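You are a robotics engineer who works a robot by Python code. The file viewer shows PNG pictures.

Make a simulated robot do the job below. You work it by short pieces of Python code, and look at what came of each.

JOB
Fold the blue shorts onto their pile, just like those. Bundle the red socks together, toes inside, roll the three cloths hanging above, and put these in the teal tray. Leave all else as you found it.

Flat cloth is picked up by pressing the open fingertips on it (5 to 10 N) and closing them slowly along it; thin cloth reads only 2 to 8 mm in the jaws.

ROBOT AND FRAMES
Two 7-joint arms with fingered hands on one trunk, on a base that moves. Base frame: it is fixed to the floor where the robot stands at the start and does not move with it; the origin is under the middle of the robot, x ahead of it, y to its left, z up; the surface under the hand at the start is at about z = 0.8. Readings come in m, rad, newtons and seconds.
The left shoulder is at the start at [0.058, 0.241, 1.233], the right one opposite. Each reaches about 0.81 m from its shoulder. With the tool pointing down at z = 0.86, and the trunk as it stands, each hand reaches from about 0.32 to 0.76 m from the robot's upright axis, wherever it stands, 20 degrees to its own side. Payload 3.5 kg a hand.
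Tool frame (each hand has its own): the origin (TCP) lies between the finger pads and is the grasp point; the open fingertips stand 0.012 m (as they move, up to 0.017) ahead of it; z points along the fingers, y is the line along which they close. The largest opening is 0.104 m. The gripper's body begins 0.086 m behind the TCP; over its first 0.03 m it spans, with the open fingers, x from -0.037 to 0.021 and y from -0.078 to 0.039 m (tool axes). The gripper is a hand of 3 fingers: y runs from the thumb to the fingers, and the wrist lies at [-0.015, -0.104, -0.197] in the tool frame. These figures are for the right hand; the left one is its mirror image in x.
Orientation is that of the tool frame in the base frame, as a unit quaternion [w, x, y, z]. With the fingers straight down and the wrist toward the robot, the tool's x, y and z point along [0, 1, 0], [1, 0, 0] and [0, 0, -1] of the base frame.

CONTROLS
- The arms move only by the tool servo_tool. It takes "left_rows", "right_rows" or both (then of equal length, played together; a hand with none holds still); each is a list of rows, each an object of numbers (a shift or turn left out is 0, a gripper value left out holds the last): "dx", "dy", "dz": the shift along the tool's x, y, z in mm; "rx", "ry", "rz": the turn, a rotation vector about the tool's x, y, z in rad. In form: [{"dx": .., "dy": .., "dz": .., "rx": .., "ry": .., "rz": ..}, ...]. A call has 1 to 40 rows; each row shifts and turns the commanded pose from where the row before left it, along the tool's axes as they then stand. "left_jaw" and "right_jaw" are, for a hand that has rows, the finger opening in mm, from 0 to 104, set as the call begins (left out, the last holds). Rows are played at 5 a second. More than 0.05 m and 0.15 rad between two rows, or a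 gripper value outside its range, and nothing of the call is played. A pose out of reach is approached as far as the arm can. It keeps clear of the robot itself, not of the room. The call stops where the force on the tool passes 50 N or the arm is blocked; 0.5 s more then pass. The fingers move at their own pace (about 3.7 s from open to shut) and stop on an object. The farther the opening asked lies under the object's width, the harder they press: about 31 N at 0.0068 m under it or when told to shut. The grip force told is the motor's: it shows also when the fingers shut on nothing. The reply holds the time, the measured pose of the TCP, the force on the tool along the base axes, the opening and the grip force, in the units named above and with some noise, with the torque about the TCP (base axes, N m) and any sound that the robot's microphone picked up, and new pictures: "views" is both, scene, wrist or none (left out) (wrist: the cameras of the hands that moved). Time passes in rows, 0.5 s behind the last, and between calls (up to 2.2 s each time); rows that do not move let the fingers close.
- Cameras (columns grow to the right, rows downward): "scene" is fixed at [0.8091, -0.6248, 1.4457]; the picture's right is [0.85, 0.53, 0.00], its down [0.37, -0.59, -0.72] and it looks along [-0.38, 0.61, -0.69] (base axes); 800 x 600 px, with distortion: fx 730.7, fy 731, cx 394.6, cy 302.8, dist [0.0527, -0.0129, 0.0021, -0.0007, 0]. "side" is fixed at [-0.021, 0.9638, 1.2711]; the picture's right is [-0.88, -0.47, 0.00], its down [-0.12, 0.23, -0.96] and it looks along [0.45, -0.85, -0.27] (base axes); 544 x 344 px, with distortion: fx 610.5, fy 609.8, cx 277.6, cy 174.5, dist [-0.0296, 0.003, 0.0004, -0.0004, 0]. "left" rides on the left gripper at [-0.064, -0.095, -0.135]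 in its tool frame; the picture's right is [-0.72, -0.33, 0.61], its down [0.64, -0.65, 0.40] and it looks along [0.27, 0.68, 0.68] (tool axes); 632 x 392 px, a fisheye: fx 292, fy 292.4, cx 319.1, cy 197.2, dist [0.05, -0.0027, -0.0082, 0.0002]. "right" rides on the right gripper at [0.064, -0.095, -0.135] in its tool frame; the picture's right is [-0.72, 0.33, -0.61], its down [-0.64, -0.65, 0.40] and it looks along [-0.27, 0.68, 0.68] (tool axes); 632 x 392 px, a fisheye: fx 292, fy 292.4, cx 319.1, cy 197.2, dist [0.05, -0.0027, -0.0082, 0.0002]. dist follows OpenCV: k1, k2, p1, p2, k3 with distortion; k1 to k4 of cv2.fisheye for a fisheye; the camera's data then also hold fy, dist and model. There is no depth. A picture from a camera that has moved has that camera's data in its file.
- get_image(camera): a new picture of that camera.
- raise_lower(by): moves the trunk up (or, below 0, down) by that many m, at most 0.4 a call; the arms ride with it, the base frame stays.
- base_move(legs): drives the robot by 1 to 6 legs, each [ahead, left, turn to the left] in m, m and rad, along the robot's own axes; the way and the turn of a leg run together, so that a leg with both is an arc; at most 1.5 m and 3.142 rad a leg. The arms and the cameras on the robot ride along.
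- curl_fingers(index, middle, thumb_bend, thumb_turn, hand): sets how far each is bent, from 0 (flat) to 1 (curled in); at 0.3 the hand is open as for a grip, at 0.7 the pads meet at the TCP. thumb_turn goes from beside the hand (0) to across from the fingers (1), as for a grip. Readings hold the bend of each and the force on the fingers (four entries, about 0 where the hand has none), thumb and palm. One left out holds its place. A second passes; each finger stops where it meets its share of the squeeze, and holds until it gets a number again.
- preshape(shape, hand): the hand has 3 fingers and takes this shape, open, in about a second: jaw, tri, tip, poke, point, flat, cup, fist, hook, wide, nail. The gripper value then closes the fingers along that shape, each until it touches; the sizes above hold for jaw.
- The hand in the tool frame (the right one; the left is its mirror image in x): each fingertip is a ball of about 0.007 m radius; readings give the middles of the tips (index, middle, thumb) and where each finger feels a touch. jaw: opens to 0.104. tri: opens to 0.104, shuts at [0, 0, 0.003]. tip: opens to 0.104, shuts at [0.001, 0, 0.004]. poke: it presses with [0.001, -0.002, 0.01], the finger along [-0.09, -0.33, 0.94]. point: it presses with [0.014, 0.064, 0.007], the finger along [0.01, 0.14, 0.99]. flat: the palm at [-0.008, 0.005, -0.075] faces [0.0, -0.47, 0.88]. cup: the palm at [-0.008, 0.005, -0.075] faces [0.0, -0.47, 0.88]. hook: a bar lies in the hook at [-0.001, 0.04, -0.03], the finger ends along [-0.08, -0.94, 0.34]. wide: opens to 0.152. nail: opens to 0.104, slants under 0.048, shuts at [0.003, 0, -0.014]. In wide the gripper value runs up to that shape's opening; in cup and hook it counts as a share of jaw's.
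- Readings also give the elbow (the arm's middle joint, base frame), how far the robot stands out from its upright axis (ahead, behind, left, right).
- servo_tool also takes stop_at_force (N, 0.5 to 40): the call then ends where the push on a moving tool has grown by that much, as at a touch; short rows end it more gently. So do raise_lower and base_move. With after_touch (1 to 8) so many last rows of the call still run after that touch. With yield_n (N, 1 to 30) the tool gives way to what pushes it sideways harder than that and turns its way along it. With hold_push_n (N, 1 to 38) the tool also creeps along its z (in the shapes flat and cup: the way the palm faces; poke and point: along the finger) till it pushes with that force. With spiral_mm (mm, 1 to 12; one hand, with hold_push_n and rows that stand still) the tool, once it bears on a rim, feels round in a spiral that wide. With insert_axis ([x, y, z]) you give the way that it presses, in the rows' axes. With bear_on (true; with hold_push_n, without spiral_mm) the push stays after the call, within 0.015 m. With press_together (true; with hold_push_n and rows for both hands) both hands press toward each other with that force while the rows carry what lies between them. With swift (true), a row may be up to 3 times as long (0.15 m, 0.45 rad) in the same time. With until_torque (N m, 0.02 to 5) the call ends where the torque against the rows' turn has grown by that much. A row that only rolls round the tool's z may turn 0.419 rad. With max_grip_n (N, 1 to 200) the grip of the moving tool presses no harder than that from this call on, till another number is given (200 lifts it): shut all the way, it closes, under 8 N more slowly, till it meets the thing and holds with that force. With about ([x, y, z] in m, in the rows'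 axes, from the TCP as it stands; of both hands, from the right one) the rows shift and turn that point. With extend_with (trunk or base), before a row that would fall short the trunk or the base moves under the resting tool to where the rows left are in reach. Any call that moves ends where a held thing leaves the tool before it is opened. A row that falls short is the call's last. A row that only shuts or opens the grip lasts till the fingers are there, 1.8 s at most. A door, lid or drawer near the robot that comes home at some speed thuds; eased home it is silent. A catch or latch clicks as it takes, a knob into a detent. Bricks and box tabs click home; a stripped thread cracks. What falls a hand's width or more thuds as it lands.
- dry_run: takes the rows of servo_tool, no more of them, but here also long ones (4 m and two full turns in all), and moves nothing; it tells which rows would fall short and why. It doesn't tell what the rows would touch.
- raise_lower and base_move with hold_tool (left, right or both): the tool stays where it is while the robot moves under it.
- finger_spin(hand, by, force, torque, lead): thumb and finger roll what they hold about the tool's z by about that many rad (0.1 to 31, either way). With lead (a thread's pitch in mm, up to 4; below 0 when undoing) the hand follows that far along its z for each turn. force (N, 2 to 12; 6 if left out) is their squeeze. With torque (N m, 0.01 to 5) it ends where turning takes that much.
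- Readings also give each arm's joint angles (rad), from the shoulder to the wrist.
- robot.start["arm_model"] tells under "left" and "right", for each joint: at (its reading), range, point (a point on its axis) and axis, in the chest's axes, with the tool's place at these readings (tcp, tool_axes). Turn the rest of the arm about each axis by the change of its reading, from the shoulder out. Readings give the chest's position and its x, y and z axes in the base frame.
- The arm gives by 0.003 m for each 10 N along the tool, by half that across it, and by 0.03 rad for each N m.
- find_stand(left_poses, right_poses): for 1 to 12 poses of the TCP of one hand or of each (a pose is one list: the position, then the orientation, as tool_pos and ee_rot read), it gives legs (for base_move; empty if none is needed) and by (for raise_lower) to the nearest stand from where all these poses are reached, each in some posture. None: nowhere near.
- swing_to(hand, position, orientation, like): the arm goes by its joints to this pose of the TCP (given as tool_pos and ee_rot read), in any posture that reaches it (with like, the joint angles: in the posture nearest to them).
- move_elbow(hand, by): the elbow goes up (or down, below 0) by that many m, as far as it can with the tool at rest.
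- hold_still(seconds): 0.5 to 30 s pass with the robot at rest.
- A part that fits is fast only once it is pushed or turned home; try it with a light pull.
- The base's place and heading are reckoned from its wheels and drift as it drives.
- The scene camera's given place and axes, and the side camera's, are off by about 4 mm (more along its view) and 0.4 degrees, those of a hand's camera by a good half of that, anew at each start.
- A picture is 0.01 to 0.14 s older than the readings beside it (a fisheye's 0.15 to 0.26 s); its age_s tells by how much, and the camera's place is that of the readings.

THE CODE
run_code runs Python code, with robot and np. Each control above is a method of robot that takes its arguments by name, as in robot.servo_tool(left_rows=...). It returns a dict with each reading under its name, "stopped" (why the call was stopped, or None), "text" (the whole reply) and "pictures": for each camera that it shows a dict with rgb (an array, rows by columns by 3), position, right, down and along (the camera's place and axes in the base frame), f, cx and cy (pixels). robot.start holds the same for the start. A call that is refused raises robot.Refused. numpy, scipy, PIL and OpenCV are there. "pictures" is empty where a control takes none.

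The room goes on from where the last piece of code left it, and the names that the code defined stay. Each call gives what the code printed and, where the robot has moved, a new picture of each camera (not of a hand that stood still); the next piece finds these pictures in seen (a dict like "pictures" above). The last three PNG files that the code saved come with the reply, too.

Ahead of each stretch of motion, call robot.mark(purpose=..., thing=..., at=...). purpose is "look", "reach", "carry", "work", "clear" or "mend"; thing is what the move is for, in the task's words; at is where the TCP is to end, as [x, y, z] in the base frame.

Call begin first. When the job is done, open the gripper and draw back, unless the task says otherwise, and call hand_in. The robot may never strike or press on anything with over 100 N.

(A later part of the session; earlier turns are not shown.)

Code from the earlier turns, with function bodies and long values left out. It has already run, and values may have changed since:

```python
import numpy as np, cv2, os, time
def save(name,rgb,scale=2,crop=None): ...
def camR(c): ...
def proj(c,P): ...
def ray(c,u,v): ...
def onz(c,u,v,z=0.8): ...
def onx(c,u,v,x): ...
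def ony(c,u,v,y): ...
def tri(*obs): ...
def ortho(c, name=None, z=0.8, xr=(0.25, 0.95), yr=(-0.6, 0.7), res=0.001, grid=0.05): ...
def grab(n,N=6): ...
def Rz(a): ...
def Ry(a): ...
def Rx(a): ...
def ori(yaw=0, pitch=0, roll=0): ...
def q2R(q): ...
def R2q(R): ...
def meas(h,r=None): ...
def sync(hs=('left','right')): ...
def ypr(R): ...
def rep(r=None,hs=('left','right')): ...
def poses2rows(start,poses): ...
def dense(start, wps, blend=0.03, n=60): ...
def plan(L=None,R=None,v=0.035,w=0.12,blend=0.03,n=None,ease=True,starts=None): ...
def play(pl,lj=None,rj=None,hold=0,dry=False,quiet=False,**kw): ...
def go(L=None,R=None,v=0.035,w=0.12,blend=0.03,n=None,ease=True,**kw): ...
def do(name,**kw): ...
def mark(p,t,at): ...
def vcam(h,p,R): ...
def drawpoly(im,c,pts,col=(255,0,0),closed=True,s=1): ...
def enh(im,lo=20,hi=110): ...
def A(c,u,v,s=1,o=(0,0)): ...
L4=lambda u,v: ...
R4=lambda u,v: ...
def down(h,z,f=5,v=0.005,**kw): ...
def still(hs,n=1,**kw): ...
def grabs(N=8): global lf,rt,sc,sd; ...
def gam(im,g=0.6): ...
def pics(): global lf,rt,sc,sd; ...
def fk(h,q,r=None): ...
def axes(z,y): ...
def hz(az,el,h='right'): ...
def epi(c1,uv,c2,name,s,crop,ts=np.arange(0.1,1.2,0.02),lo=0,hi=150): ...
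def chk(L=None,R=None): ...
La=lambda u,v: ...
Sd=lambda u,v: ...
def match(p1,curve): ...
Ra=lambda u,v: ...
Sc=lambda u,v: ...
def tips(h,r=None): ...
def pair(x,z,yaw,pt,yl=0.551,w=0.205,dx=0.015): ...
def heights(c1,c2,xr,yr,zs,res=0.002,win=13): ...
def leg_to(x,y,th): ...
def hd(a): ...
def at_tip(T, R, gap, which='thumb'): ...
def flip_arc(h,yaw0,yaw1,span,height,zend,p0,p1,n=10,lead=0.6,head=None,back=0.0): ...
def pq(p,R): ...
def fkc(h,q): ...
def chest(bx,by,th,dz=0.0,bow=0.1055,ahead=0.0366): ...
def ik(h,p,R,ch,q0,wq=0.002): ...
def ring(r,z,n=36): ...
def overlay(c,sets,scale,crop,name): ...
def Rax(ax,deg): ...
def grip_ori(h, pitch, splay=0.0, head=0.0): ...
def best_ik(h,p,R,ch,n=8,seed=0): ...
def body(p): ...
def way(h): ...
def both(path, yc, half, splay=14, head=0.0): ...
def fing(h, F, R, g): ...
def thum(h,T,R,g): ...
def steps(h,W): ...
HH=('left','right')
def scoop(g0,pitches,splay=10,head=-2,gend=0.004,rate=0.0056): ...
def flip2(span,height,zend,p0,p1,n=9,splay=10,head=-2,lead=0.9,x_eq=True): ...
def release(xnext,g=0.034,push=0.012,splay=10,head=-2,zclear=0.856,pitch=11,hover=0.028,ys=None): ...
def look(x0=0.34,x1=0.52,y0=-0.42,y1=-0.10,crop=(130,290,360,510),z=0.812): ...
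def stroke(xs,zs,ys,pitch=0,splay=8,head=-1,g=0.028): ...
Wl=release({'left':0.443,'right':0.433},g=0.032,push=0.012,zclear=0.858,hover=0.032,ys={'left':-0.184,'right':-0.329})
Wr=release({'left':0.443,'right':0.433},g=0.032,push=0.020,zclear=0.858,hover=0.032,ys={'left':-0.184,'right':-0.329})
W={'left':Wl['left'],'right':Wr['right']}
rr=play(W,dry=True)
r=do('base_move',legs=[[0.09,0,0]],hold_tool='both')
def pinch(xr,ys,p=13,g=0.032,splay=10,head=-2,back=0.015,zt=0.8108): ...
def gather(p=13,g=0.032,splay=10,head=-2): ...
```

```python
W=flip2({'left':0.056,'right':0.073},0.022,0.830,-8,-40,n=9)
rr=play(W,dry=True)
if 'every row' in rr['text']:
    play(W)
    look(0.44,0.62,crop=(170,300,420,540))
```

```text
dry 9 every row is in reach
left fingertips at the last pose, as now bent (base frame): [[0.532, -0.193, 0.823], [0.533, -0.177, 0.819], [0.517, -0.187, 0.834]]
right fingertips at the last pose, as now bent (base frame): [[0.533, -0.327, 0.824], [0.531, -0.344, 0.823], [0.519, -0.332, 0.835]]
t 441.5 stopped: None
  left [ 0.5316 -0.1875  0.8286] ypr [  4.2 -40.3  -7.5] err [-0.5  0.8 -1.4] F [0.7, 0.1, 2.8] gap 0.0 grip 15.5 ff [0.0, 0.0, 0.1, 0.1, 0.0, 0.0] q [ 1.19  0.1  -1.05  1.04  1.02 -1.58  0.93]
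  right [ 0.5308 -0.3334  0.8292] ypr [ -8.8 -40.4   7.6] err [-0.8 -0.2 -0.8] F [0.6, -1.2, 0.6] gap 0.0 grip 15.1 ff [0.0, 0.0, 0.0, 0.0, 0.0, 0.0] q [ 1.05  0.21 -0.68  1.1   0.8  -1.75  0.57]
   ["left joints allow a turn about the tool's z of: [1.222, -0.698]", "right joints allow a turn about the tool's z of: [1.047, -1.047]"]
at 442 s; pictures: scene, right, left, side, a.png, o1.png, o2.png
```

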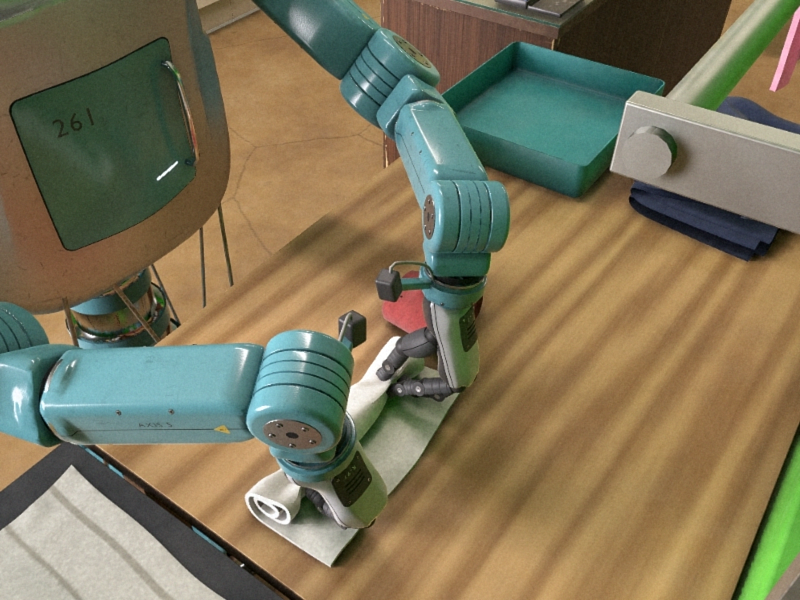

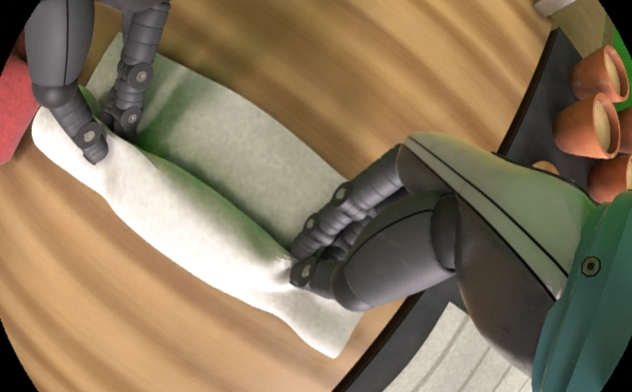

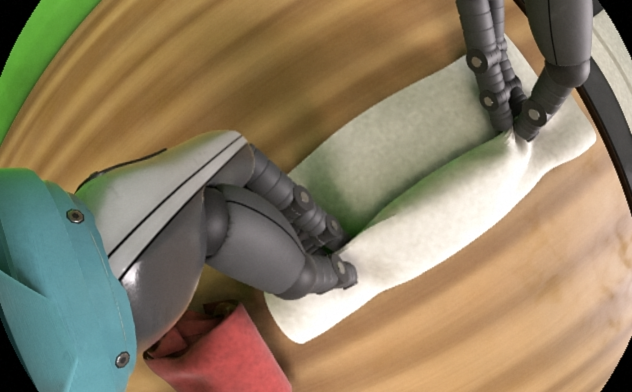

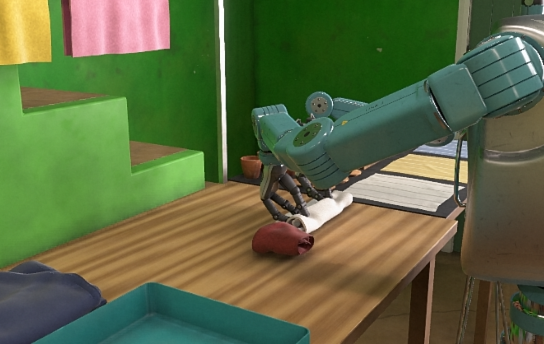

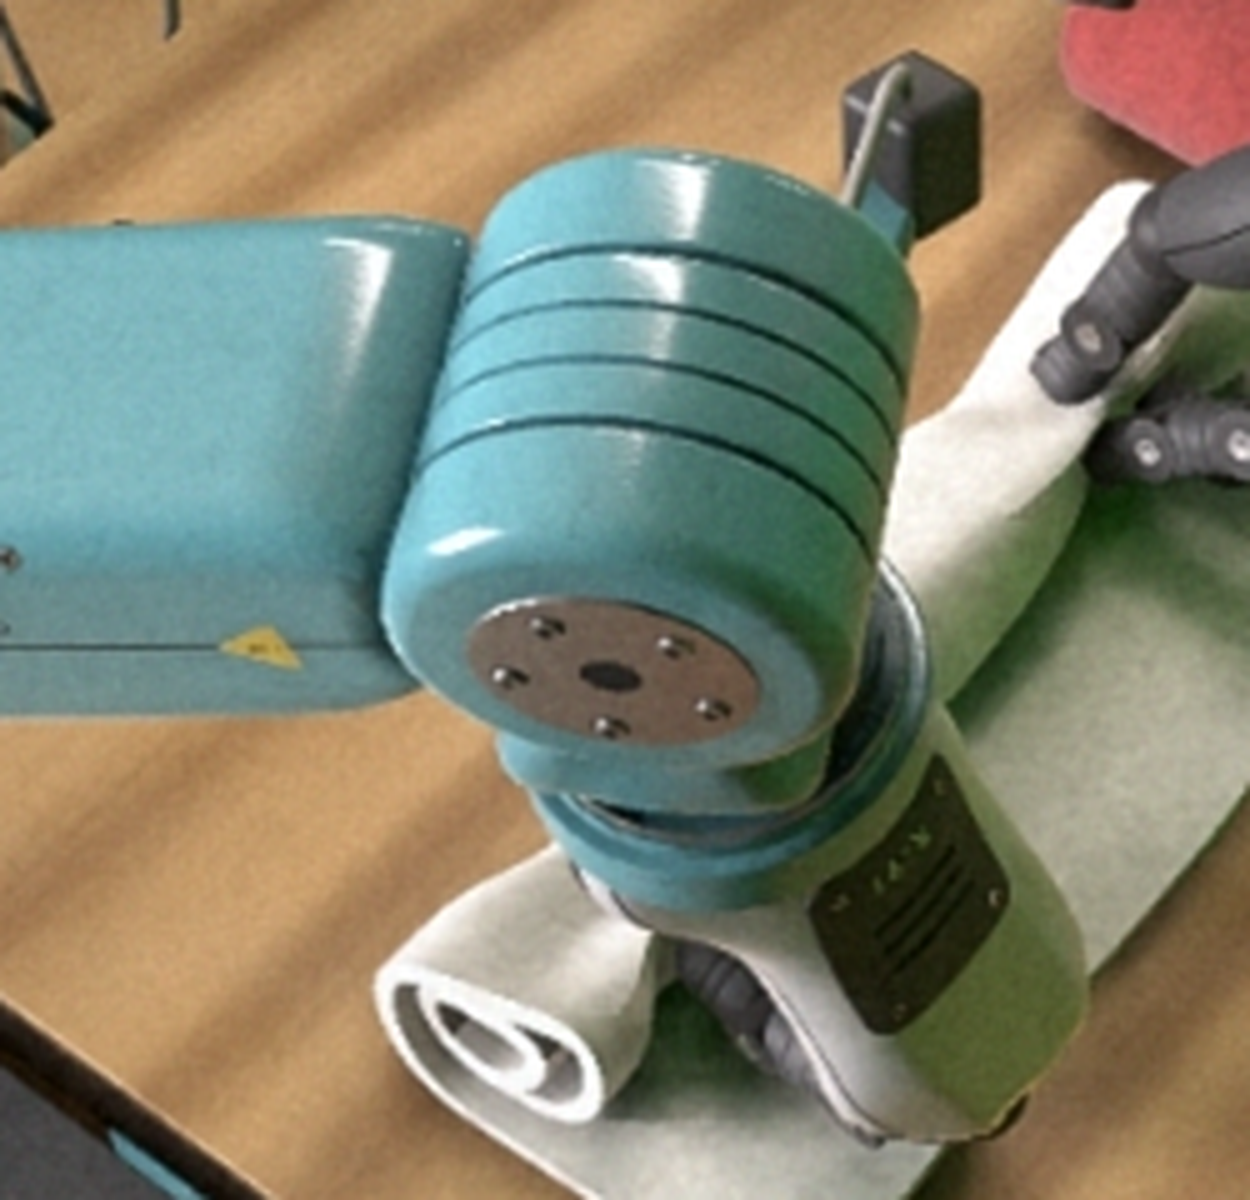

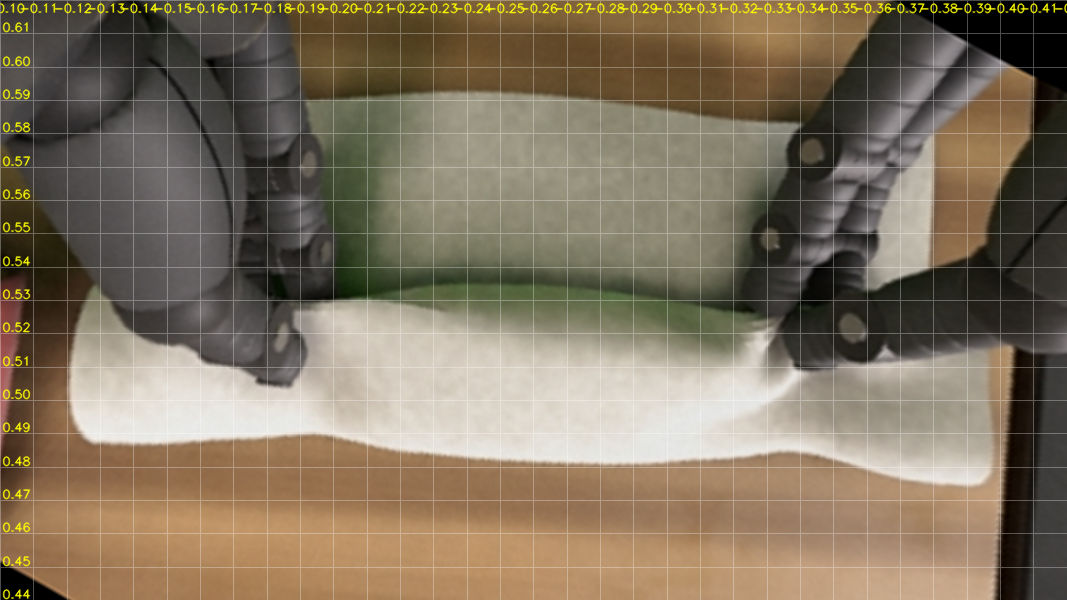

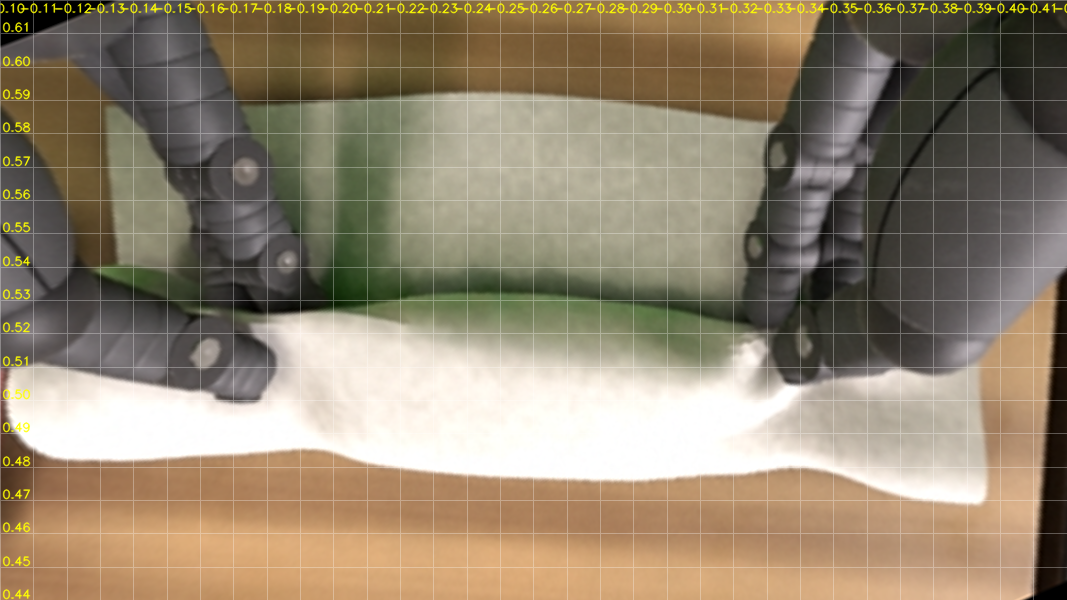

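```python
xn={'left':0.474,'right':0.466}; ys={'left':-0.184,'right':-0.329}
Wl=release(xn,g=0.032,push=0.010,zclear=0.860,hover=0.034,ys=ys,pitch=13)
Wr=release(xn,g=0.032,push=0.014,zclear=0.860,hover=0.034,ys=ys,pitch=13)
W={'left':Wl['left'],'right':Wr['right']}
rr=play(W,dry=True)
if 'every row' in rr['text']:
    play(W,lj=32,rj=32)
    look(0.44,0.62,crop=(170,300,420,540))
```

```text
dry 13 every row is in reach
left fingertips at the last pose, as now bent (base frame): [[0.497, -0.193, 0.848], [0.502, -0.174, 0.847], [0.481, -0.185, 0.841]]
right fingertips at the last pose, as now bent (base frame): [[0.492, -0.322, 0.85], [0.491, -0.341, 0.848], [0.478, -0.33, 0.846]]
t 444.8 stopped: None
  left [ 0.4959 -0.1833  0.8507] ypr [-4.7 15.7 -9.8] err [-0.5  1.  -2. ] F [0.4, 0.0, 0.8] gap 0.0344 grip 0.0 ff [0.0, 0.0, 0.0, 0.0, 0.1, 0.1] q [ 0.95  0.42 -1.38  2.03 -0.03 -1.5   1.54]
  right [ 0.488  -0.3305  0.8515] ypr [ 0.5 15.4  9.8] err [-0.3 -0.2 -1.2] F [-0.3, 0.1, 0.4] gap 0.0326 grip 0.1 ff [0.1, 0.1, 0.1, 0.0, 0.1, 0.0] q [ 0.42  0.58 -0.7   2.18  0.07 -1.21  0.93]
   ["left joints allow a turn about the tool's z of: [1.745, -1.047]", "right joints allow a turn about the tool's z of: [1.396, -4.363]"]
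at 445 s; pictures: scene, right, left, side, a.png, o1.png, o2.png
```

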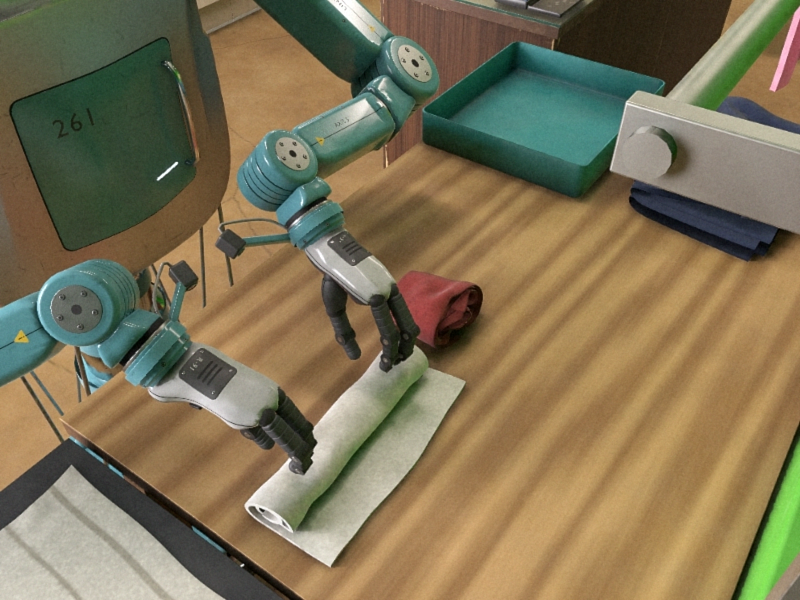

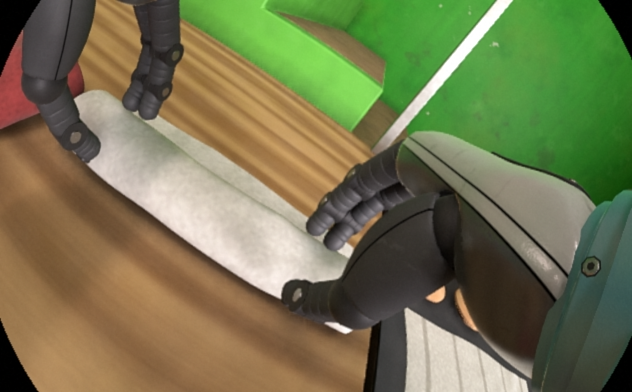

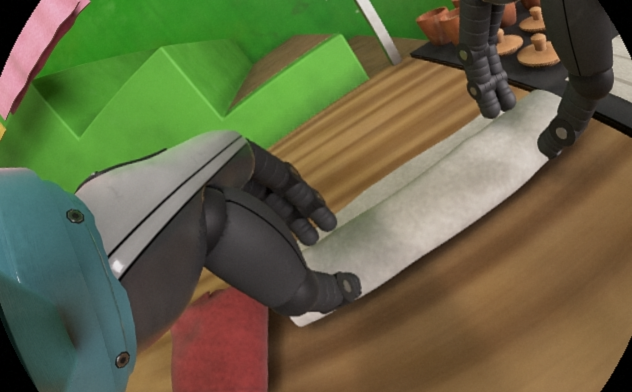

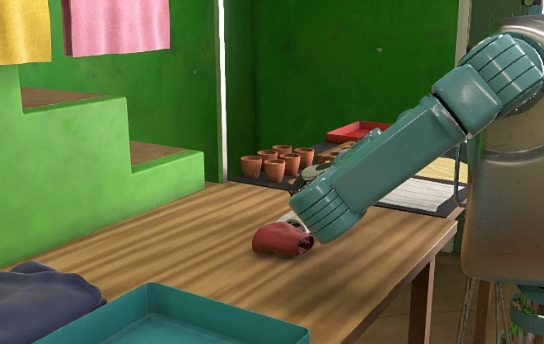

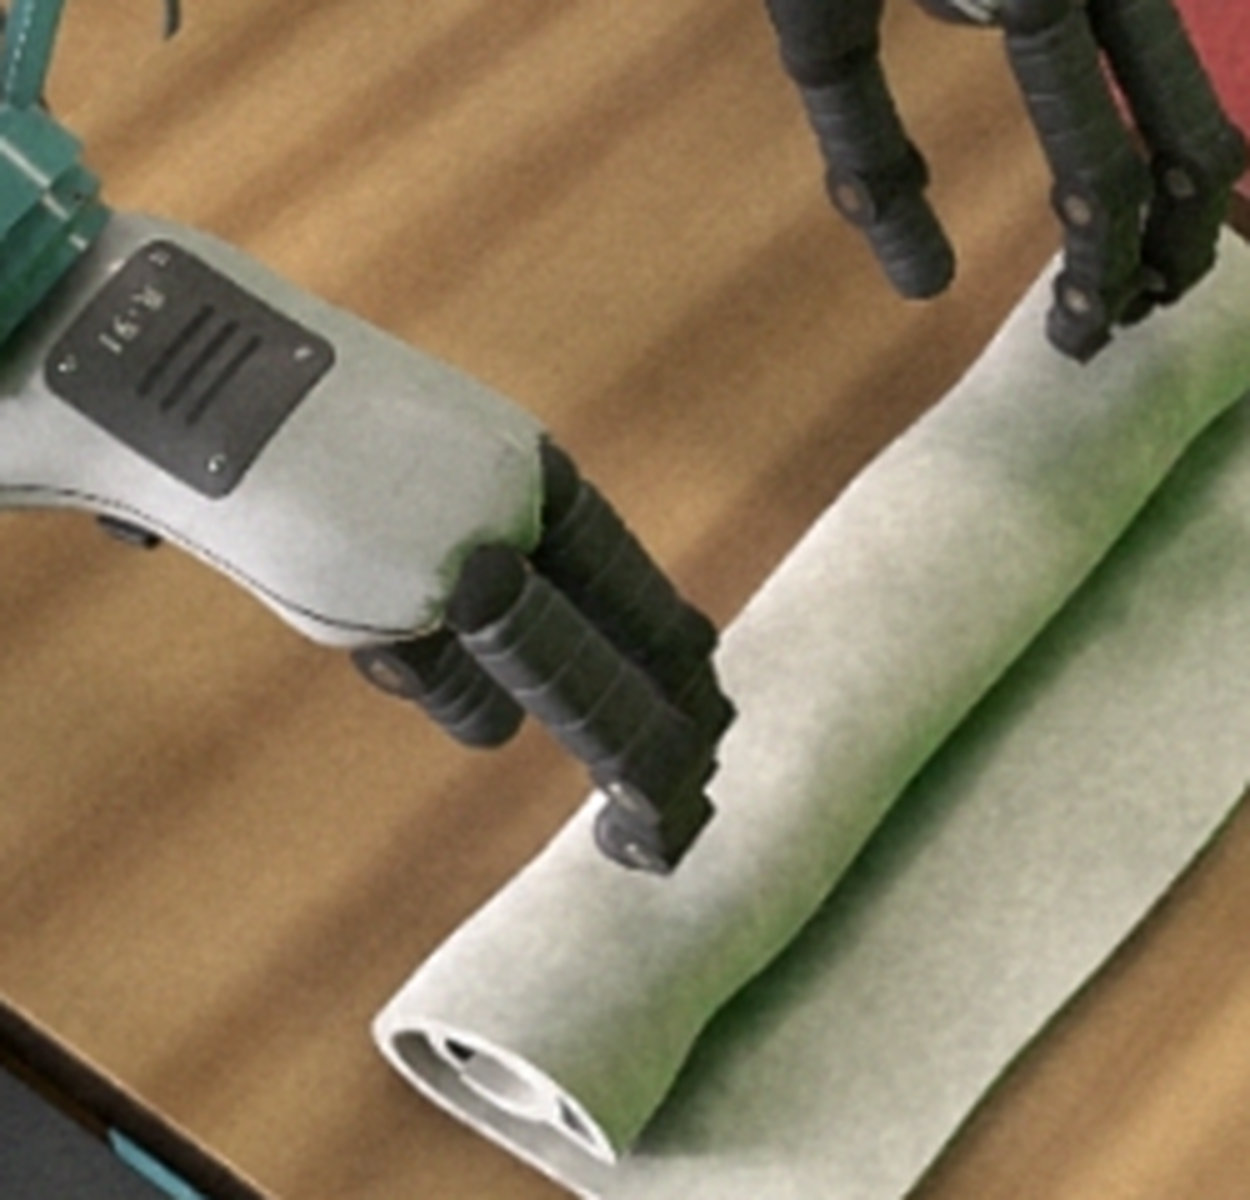

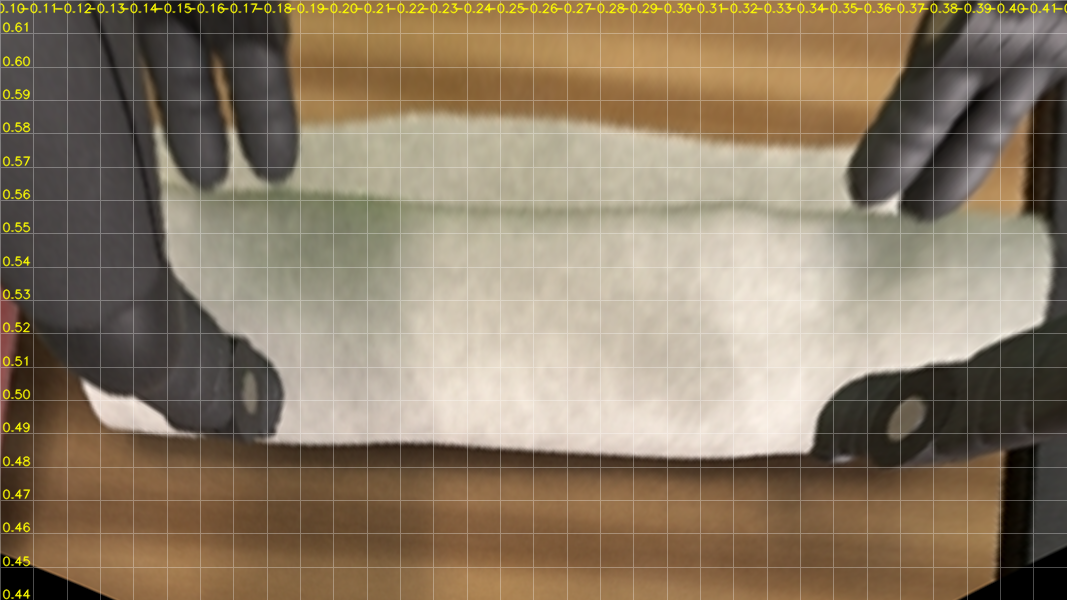

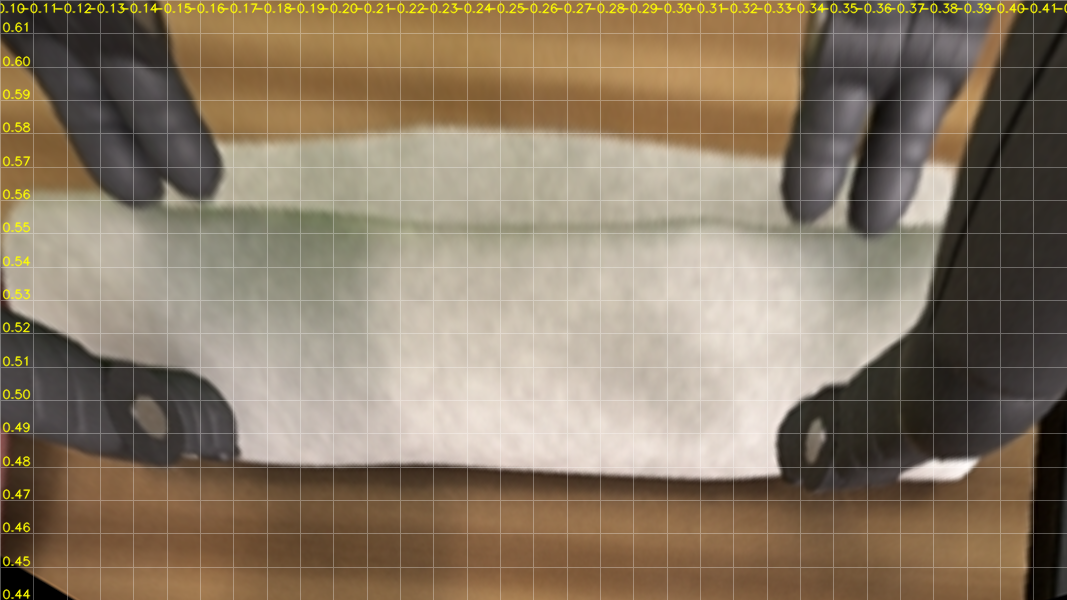

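```python
mark('reach','white cloth',[0.49,-0.255,0.82])
pinch({'left':0.485,'right':0.480},{'left':-0.186,'right':-0.329},p=15)
mark('work','white cloth',[0.577,-0.255,0.83])
gather(p=15)
look(0.44,0.62,crop=(170,300,420,540))
```

```text
dry 5 every row is in reach
left fingertips at the last pose, as now bent (base frame): [[0.515, -0.194, 0.823], [0.517, -0.177, 0.82], [0.469, -0.186, 0.81]]
right fingertips at the last pose, as now bent (base frame): [[0.511, -0.325, 0.823], [0.511, -0.341, 0.821], [0.465, -0.329, 0.811]]
t 446.2 stopped: None
  left [ 0.4927 -0.1869  0.8211] ypr [-4.6 15.4 -9.2] err [ 0.3 -0.6  1.2] F [0.6, 0.3, 2.9] gap 0.0348 grip 0.1 ff [0.1, 0.1, 0.0, 0.1, 0.0, 0.0] q [ 0.92  0.4  -1.43  1.96 -0.08 -1.45  1.57]
  right [ 0.488  -0.3299  0.8217] ypr [ 0.5 15.8  9.8] err [0.6 0.4 1.8] F [0.3, 0.7, 4.7] gap 0.0329 grip 0.0 ff [0.0, 0.0, 0.0, 0.0, 0.0, 0.0] q [ 0.37  0.57 -0.72  2.11  0.01 -1.11  0.95]
   ["left joints allow a turn about the tool's z of: [6.283, -1.047]", "right joints allow a turn about the tool's z of: [1.571, -1.047]"]
Traceback (most recent call last):
  File "code194", line 4, in <module>
    gather(p=15)
    ~~~~~~^^^^^^
  File "code191", line 13, in gather
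    play(W,lj=0,rj=0,hold_push_n=4)
    ~~~~^^^^^^^^^^^^^^^^^^^^^^^^^^^
  File "code4", line 83, in play
    r=robot.servo_tool(**a,**kw);ST['r']=r;LOG.append(r['text'])
Refused: row 5 steps farther than a row can; nothing moved
at 447 s; pictures: scene, right, left, side
```

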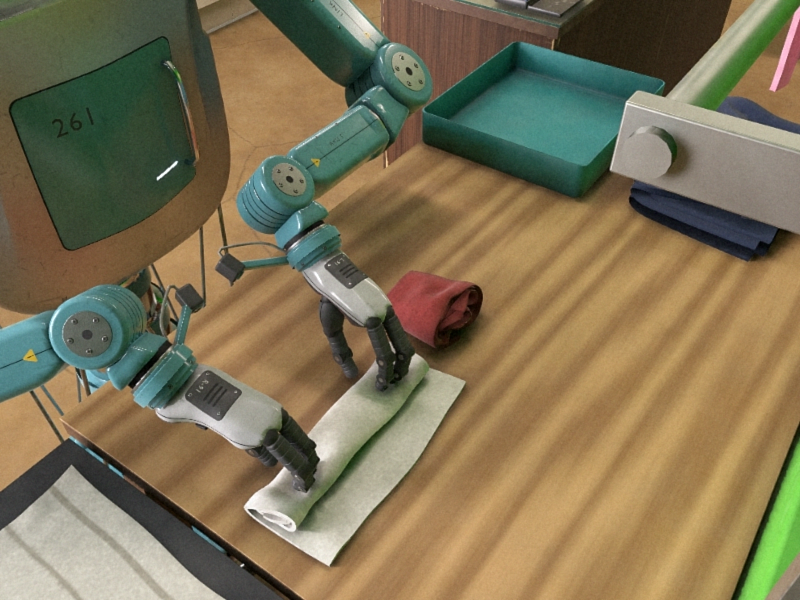

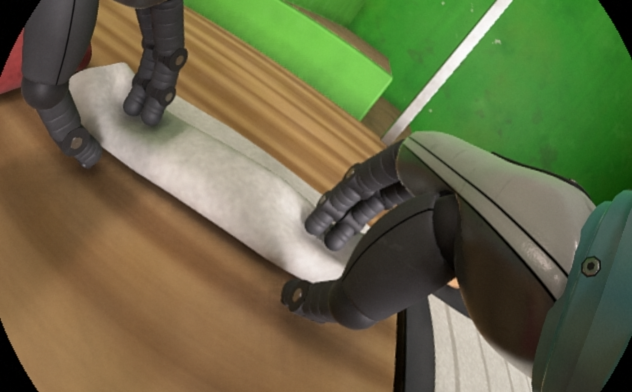

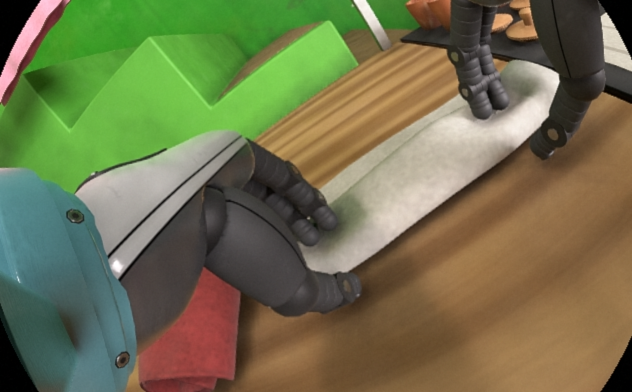

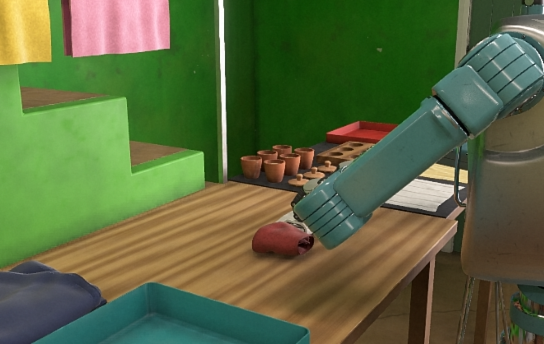

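```python
def gather(p=13,g=0.032,splay=10,head=-2,press=True):
    if press: still(HH,1,hold_push_n=4,quiet=True)
    q=p-1
    W=scoop(g,[p+2,p+4,p+4,q]+list(np.linspace(q,-8,4)[1:]),splay=splay,head=head)
    play(W,lj=0,rj=0,hold_push_n=4)
    for h in HH: 
        t=tips(h); print(h,t.round(4).tolist(), round(np.linalg.norm(t[:2].mean(0)-t[2]),4))
gather(p=15,press=False)
look(0.44,0.62,crop=(170,300,420,540))
```

```text
t 448.9 stopped: None
  left [ 0.508  -0.1881  0.8268] ypr [ -0.5  -8.3 -10.2] err [ 0.2 -0.7 -1.4] F [2.4, -1.1, 3.8] gap 0.0 grip 14.6 ff [0.0, 0.1, 0.0, 0.1, 0.0, 0.0] q [ 1.02  0.34 -1.22  1.76  0.5  -1.46  1.35]
  right [ 0.5035 -0.3304  0.8285] ypr [-3.4 -8.1  9.9] err [ 0.5  0.3 -0.7] F [1.3, 0.4, 5.0] gap 0.0 grip 15.1 ff [0.0, 0.0, 0.0, 0.1, 0.0, 0.1] q [ 0.67  0.46 -0.69  1.88  0.49 -1.48  0.8 ]
   ["left joints allow a turn about the tool's z of: [2.443, -1.92]", "right joints allow a turn about the tool's z of: [0.873, -2.443]"]
left [[0.5099, -0.1941, 0.8236], [0.5156, -0.1777, 0.8207], [0.4954, -0.1883, 0.8248]] 0.0177
right [[0.5084, -0.3244, 0.8241], [0.5121, -0.341, 0.8228], [0.4912, -0.3293, 0.8262]] 0.0196
at 449 s; pictures: scene, right, left, side, a.png, o1.png, o2.png
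```

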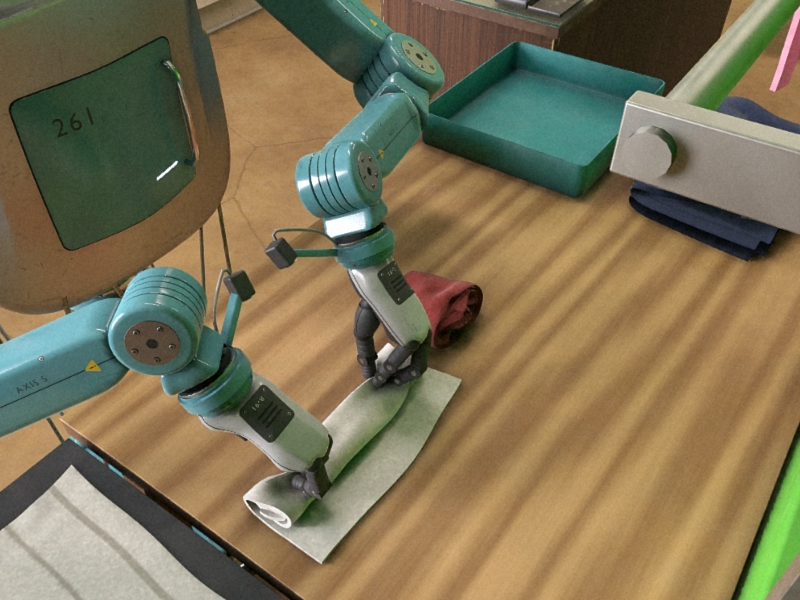

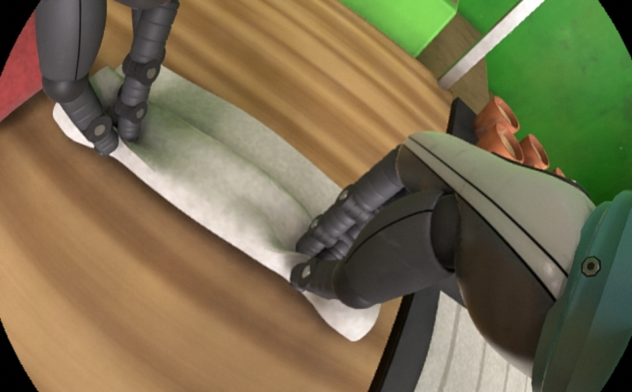

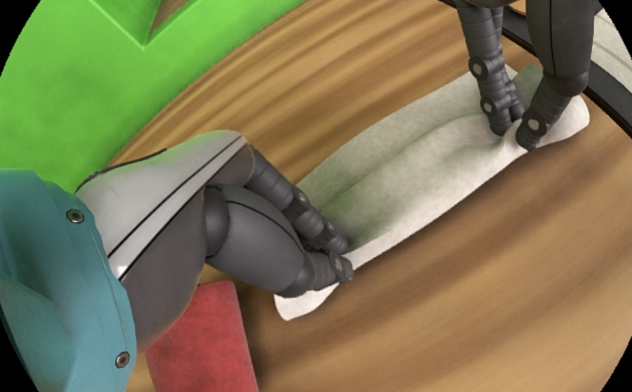

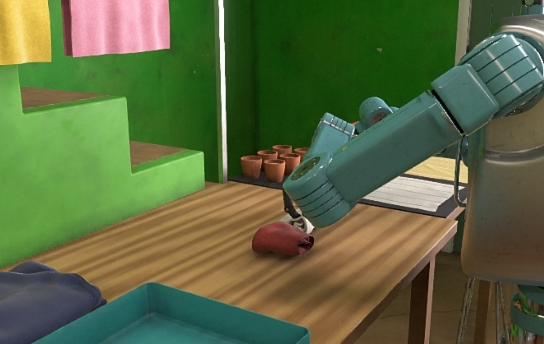

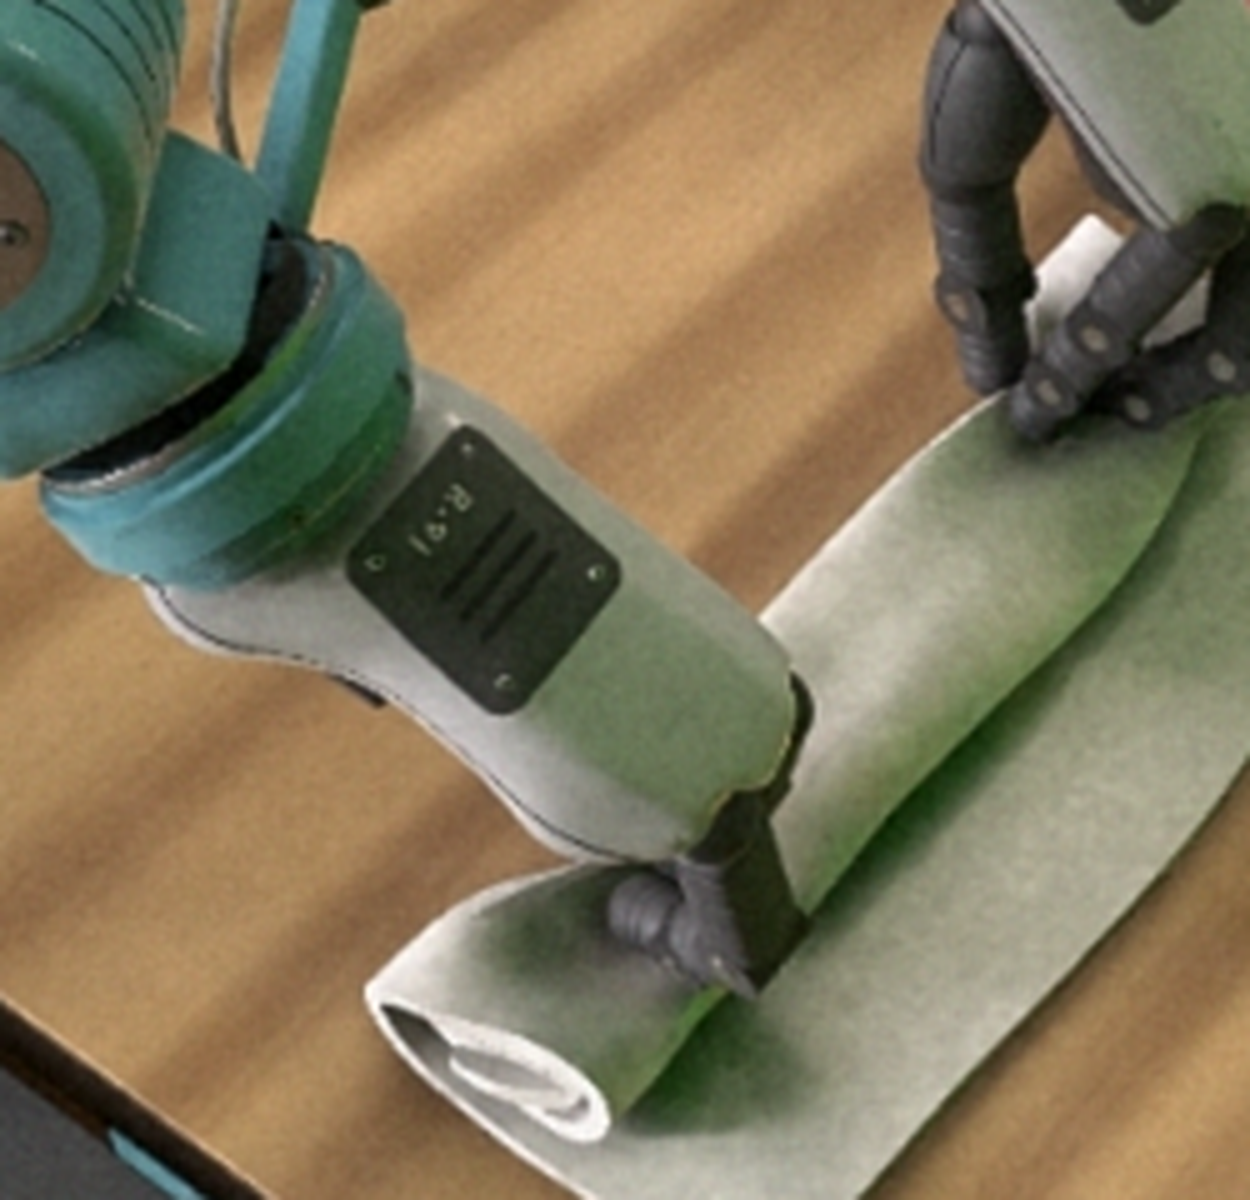

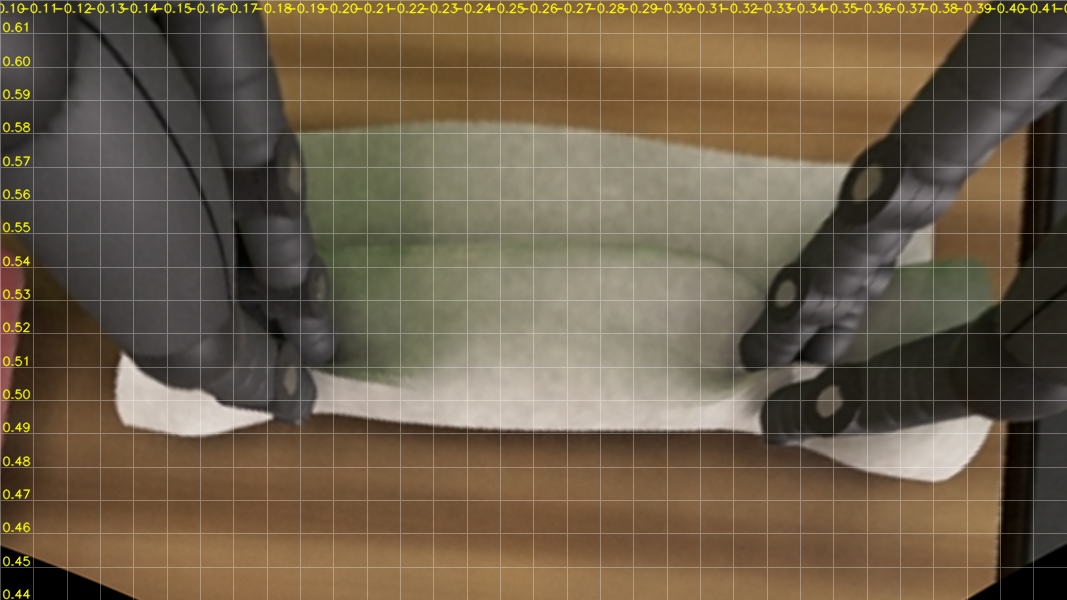

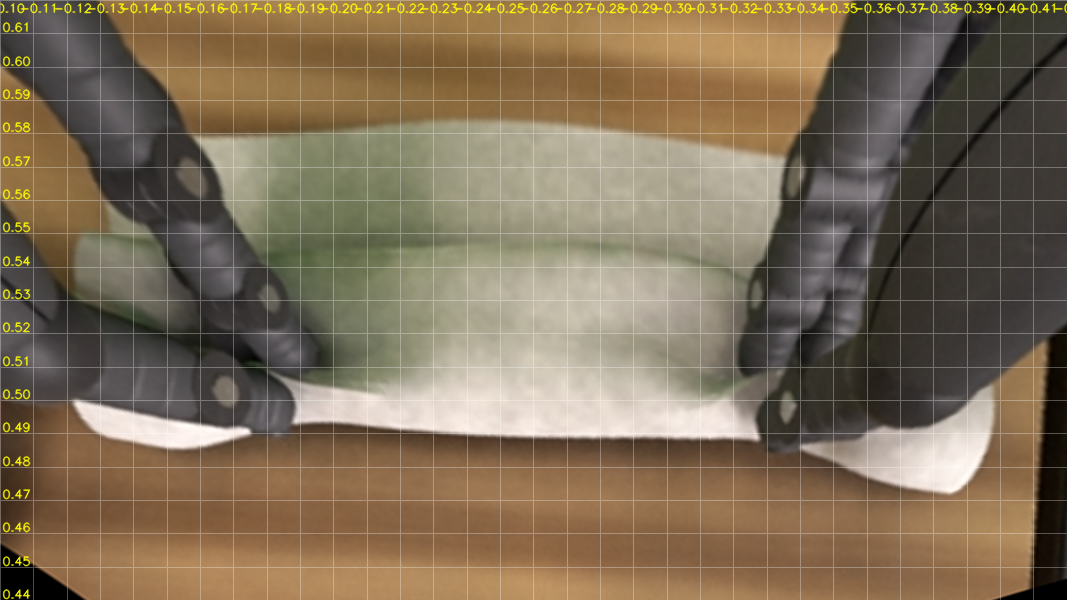

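```python
W=flip2({'left':0.078,'right':0.080},0.025,0.828,-8,-39,n=10)
rr=play(W,dry=True)
if 'every row' in rr['text']:
    play(W)
    look(0.48,0.66,crop=(200,320,470,580))
```

```text
dry 10 every row is in reach
left fingertips at the last pose, as now bent (base frame): [[0.585, -0.193, 0.822], [0.587, -0.181, 0.818], [0.573, -0.189, 0.83]]
right fingertips at the last pose, as now bent (base frame): [[0.585, -0.329, 0.818], [0.585, -0.344, 0.816], [0.571, -0.333, 0.829]]
t 451.6 stopped: None
  left [ 0.5858 -0.1905  0.8267] ypr [  4.  -39.6  -7.7] err [-0.2  0.3 -1.3] F [1.2, -0.7, 2.2] gap 0.0 grip 14.7 ff [0.0, 0.0, 0.0, 0.0, 0.1, 0.1] q [ 1.36 -0.12 -1.02  0.42  1.03 -1.42  0.62]
  right [ 0.5826 -0.3328  0.8262] ypr [ -8.5 -39.8   7.4] err [-0.9  0.4 -1.8] F [0.9, -0.3, 2.3] gap 0.0 grip 15.0 ff [0.1, 0.0, 0.0, 0.0, 0.0, 0.0] q [ 1.26  0.04 -0.69  0.56  0.76 -1.56  0.36]
   ["left joints allow a turn about the tool's z of: [0.524, 0.0]", "right joints allow a turn about the tool's z of: [0.349, -0.349]"]
at 452 s; pictures: scene, right, left, side, a.png, o1.png, o2.png
```

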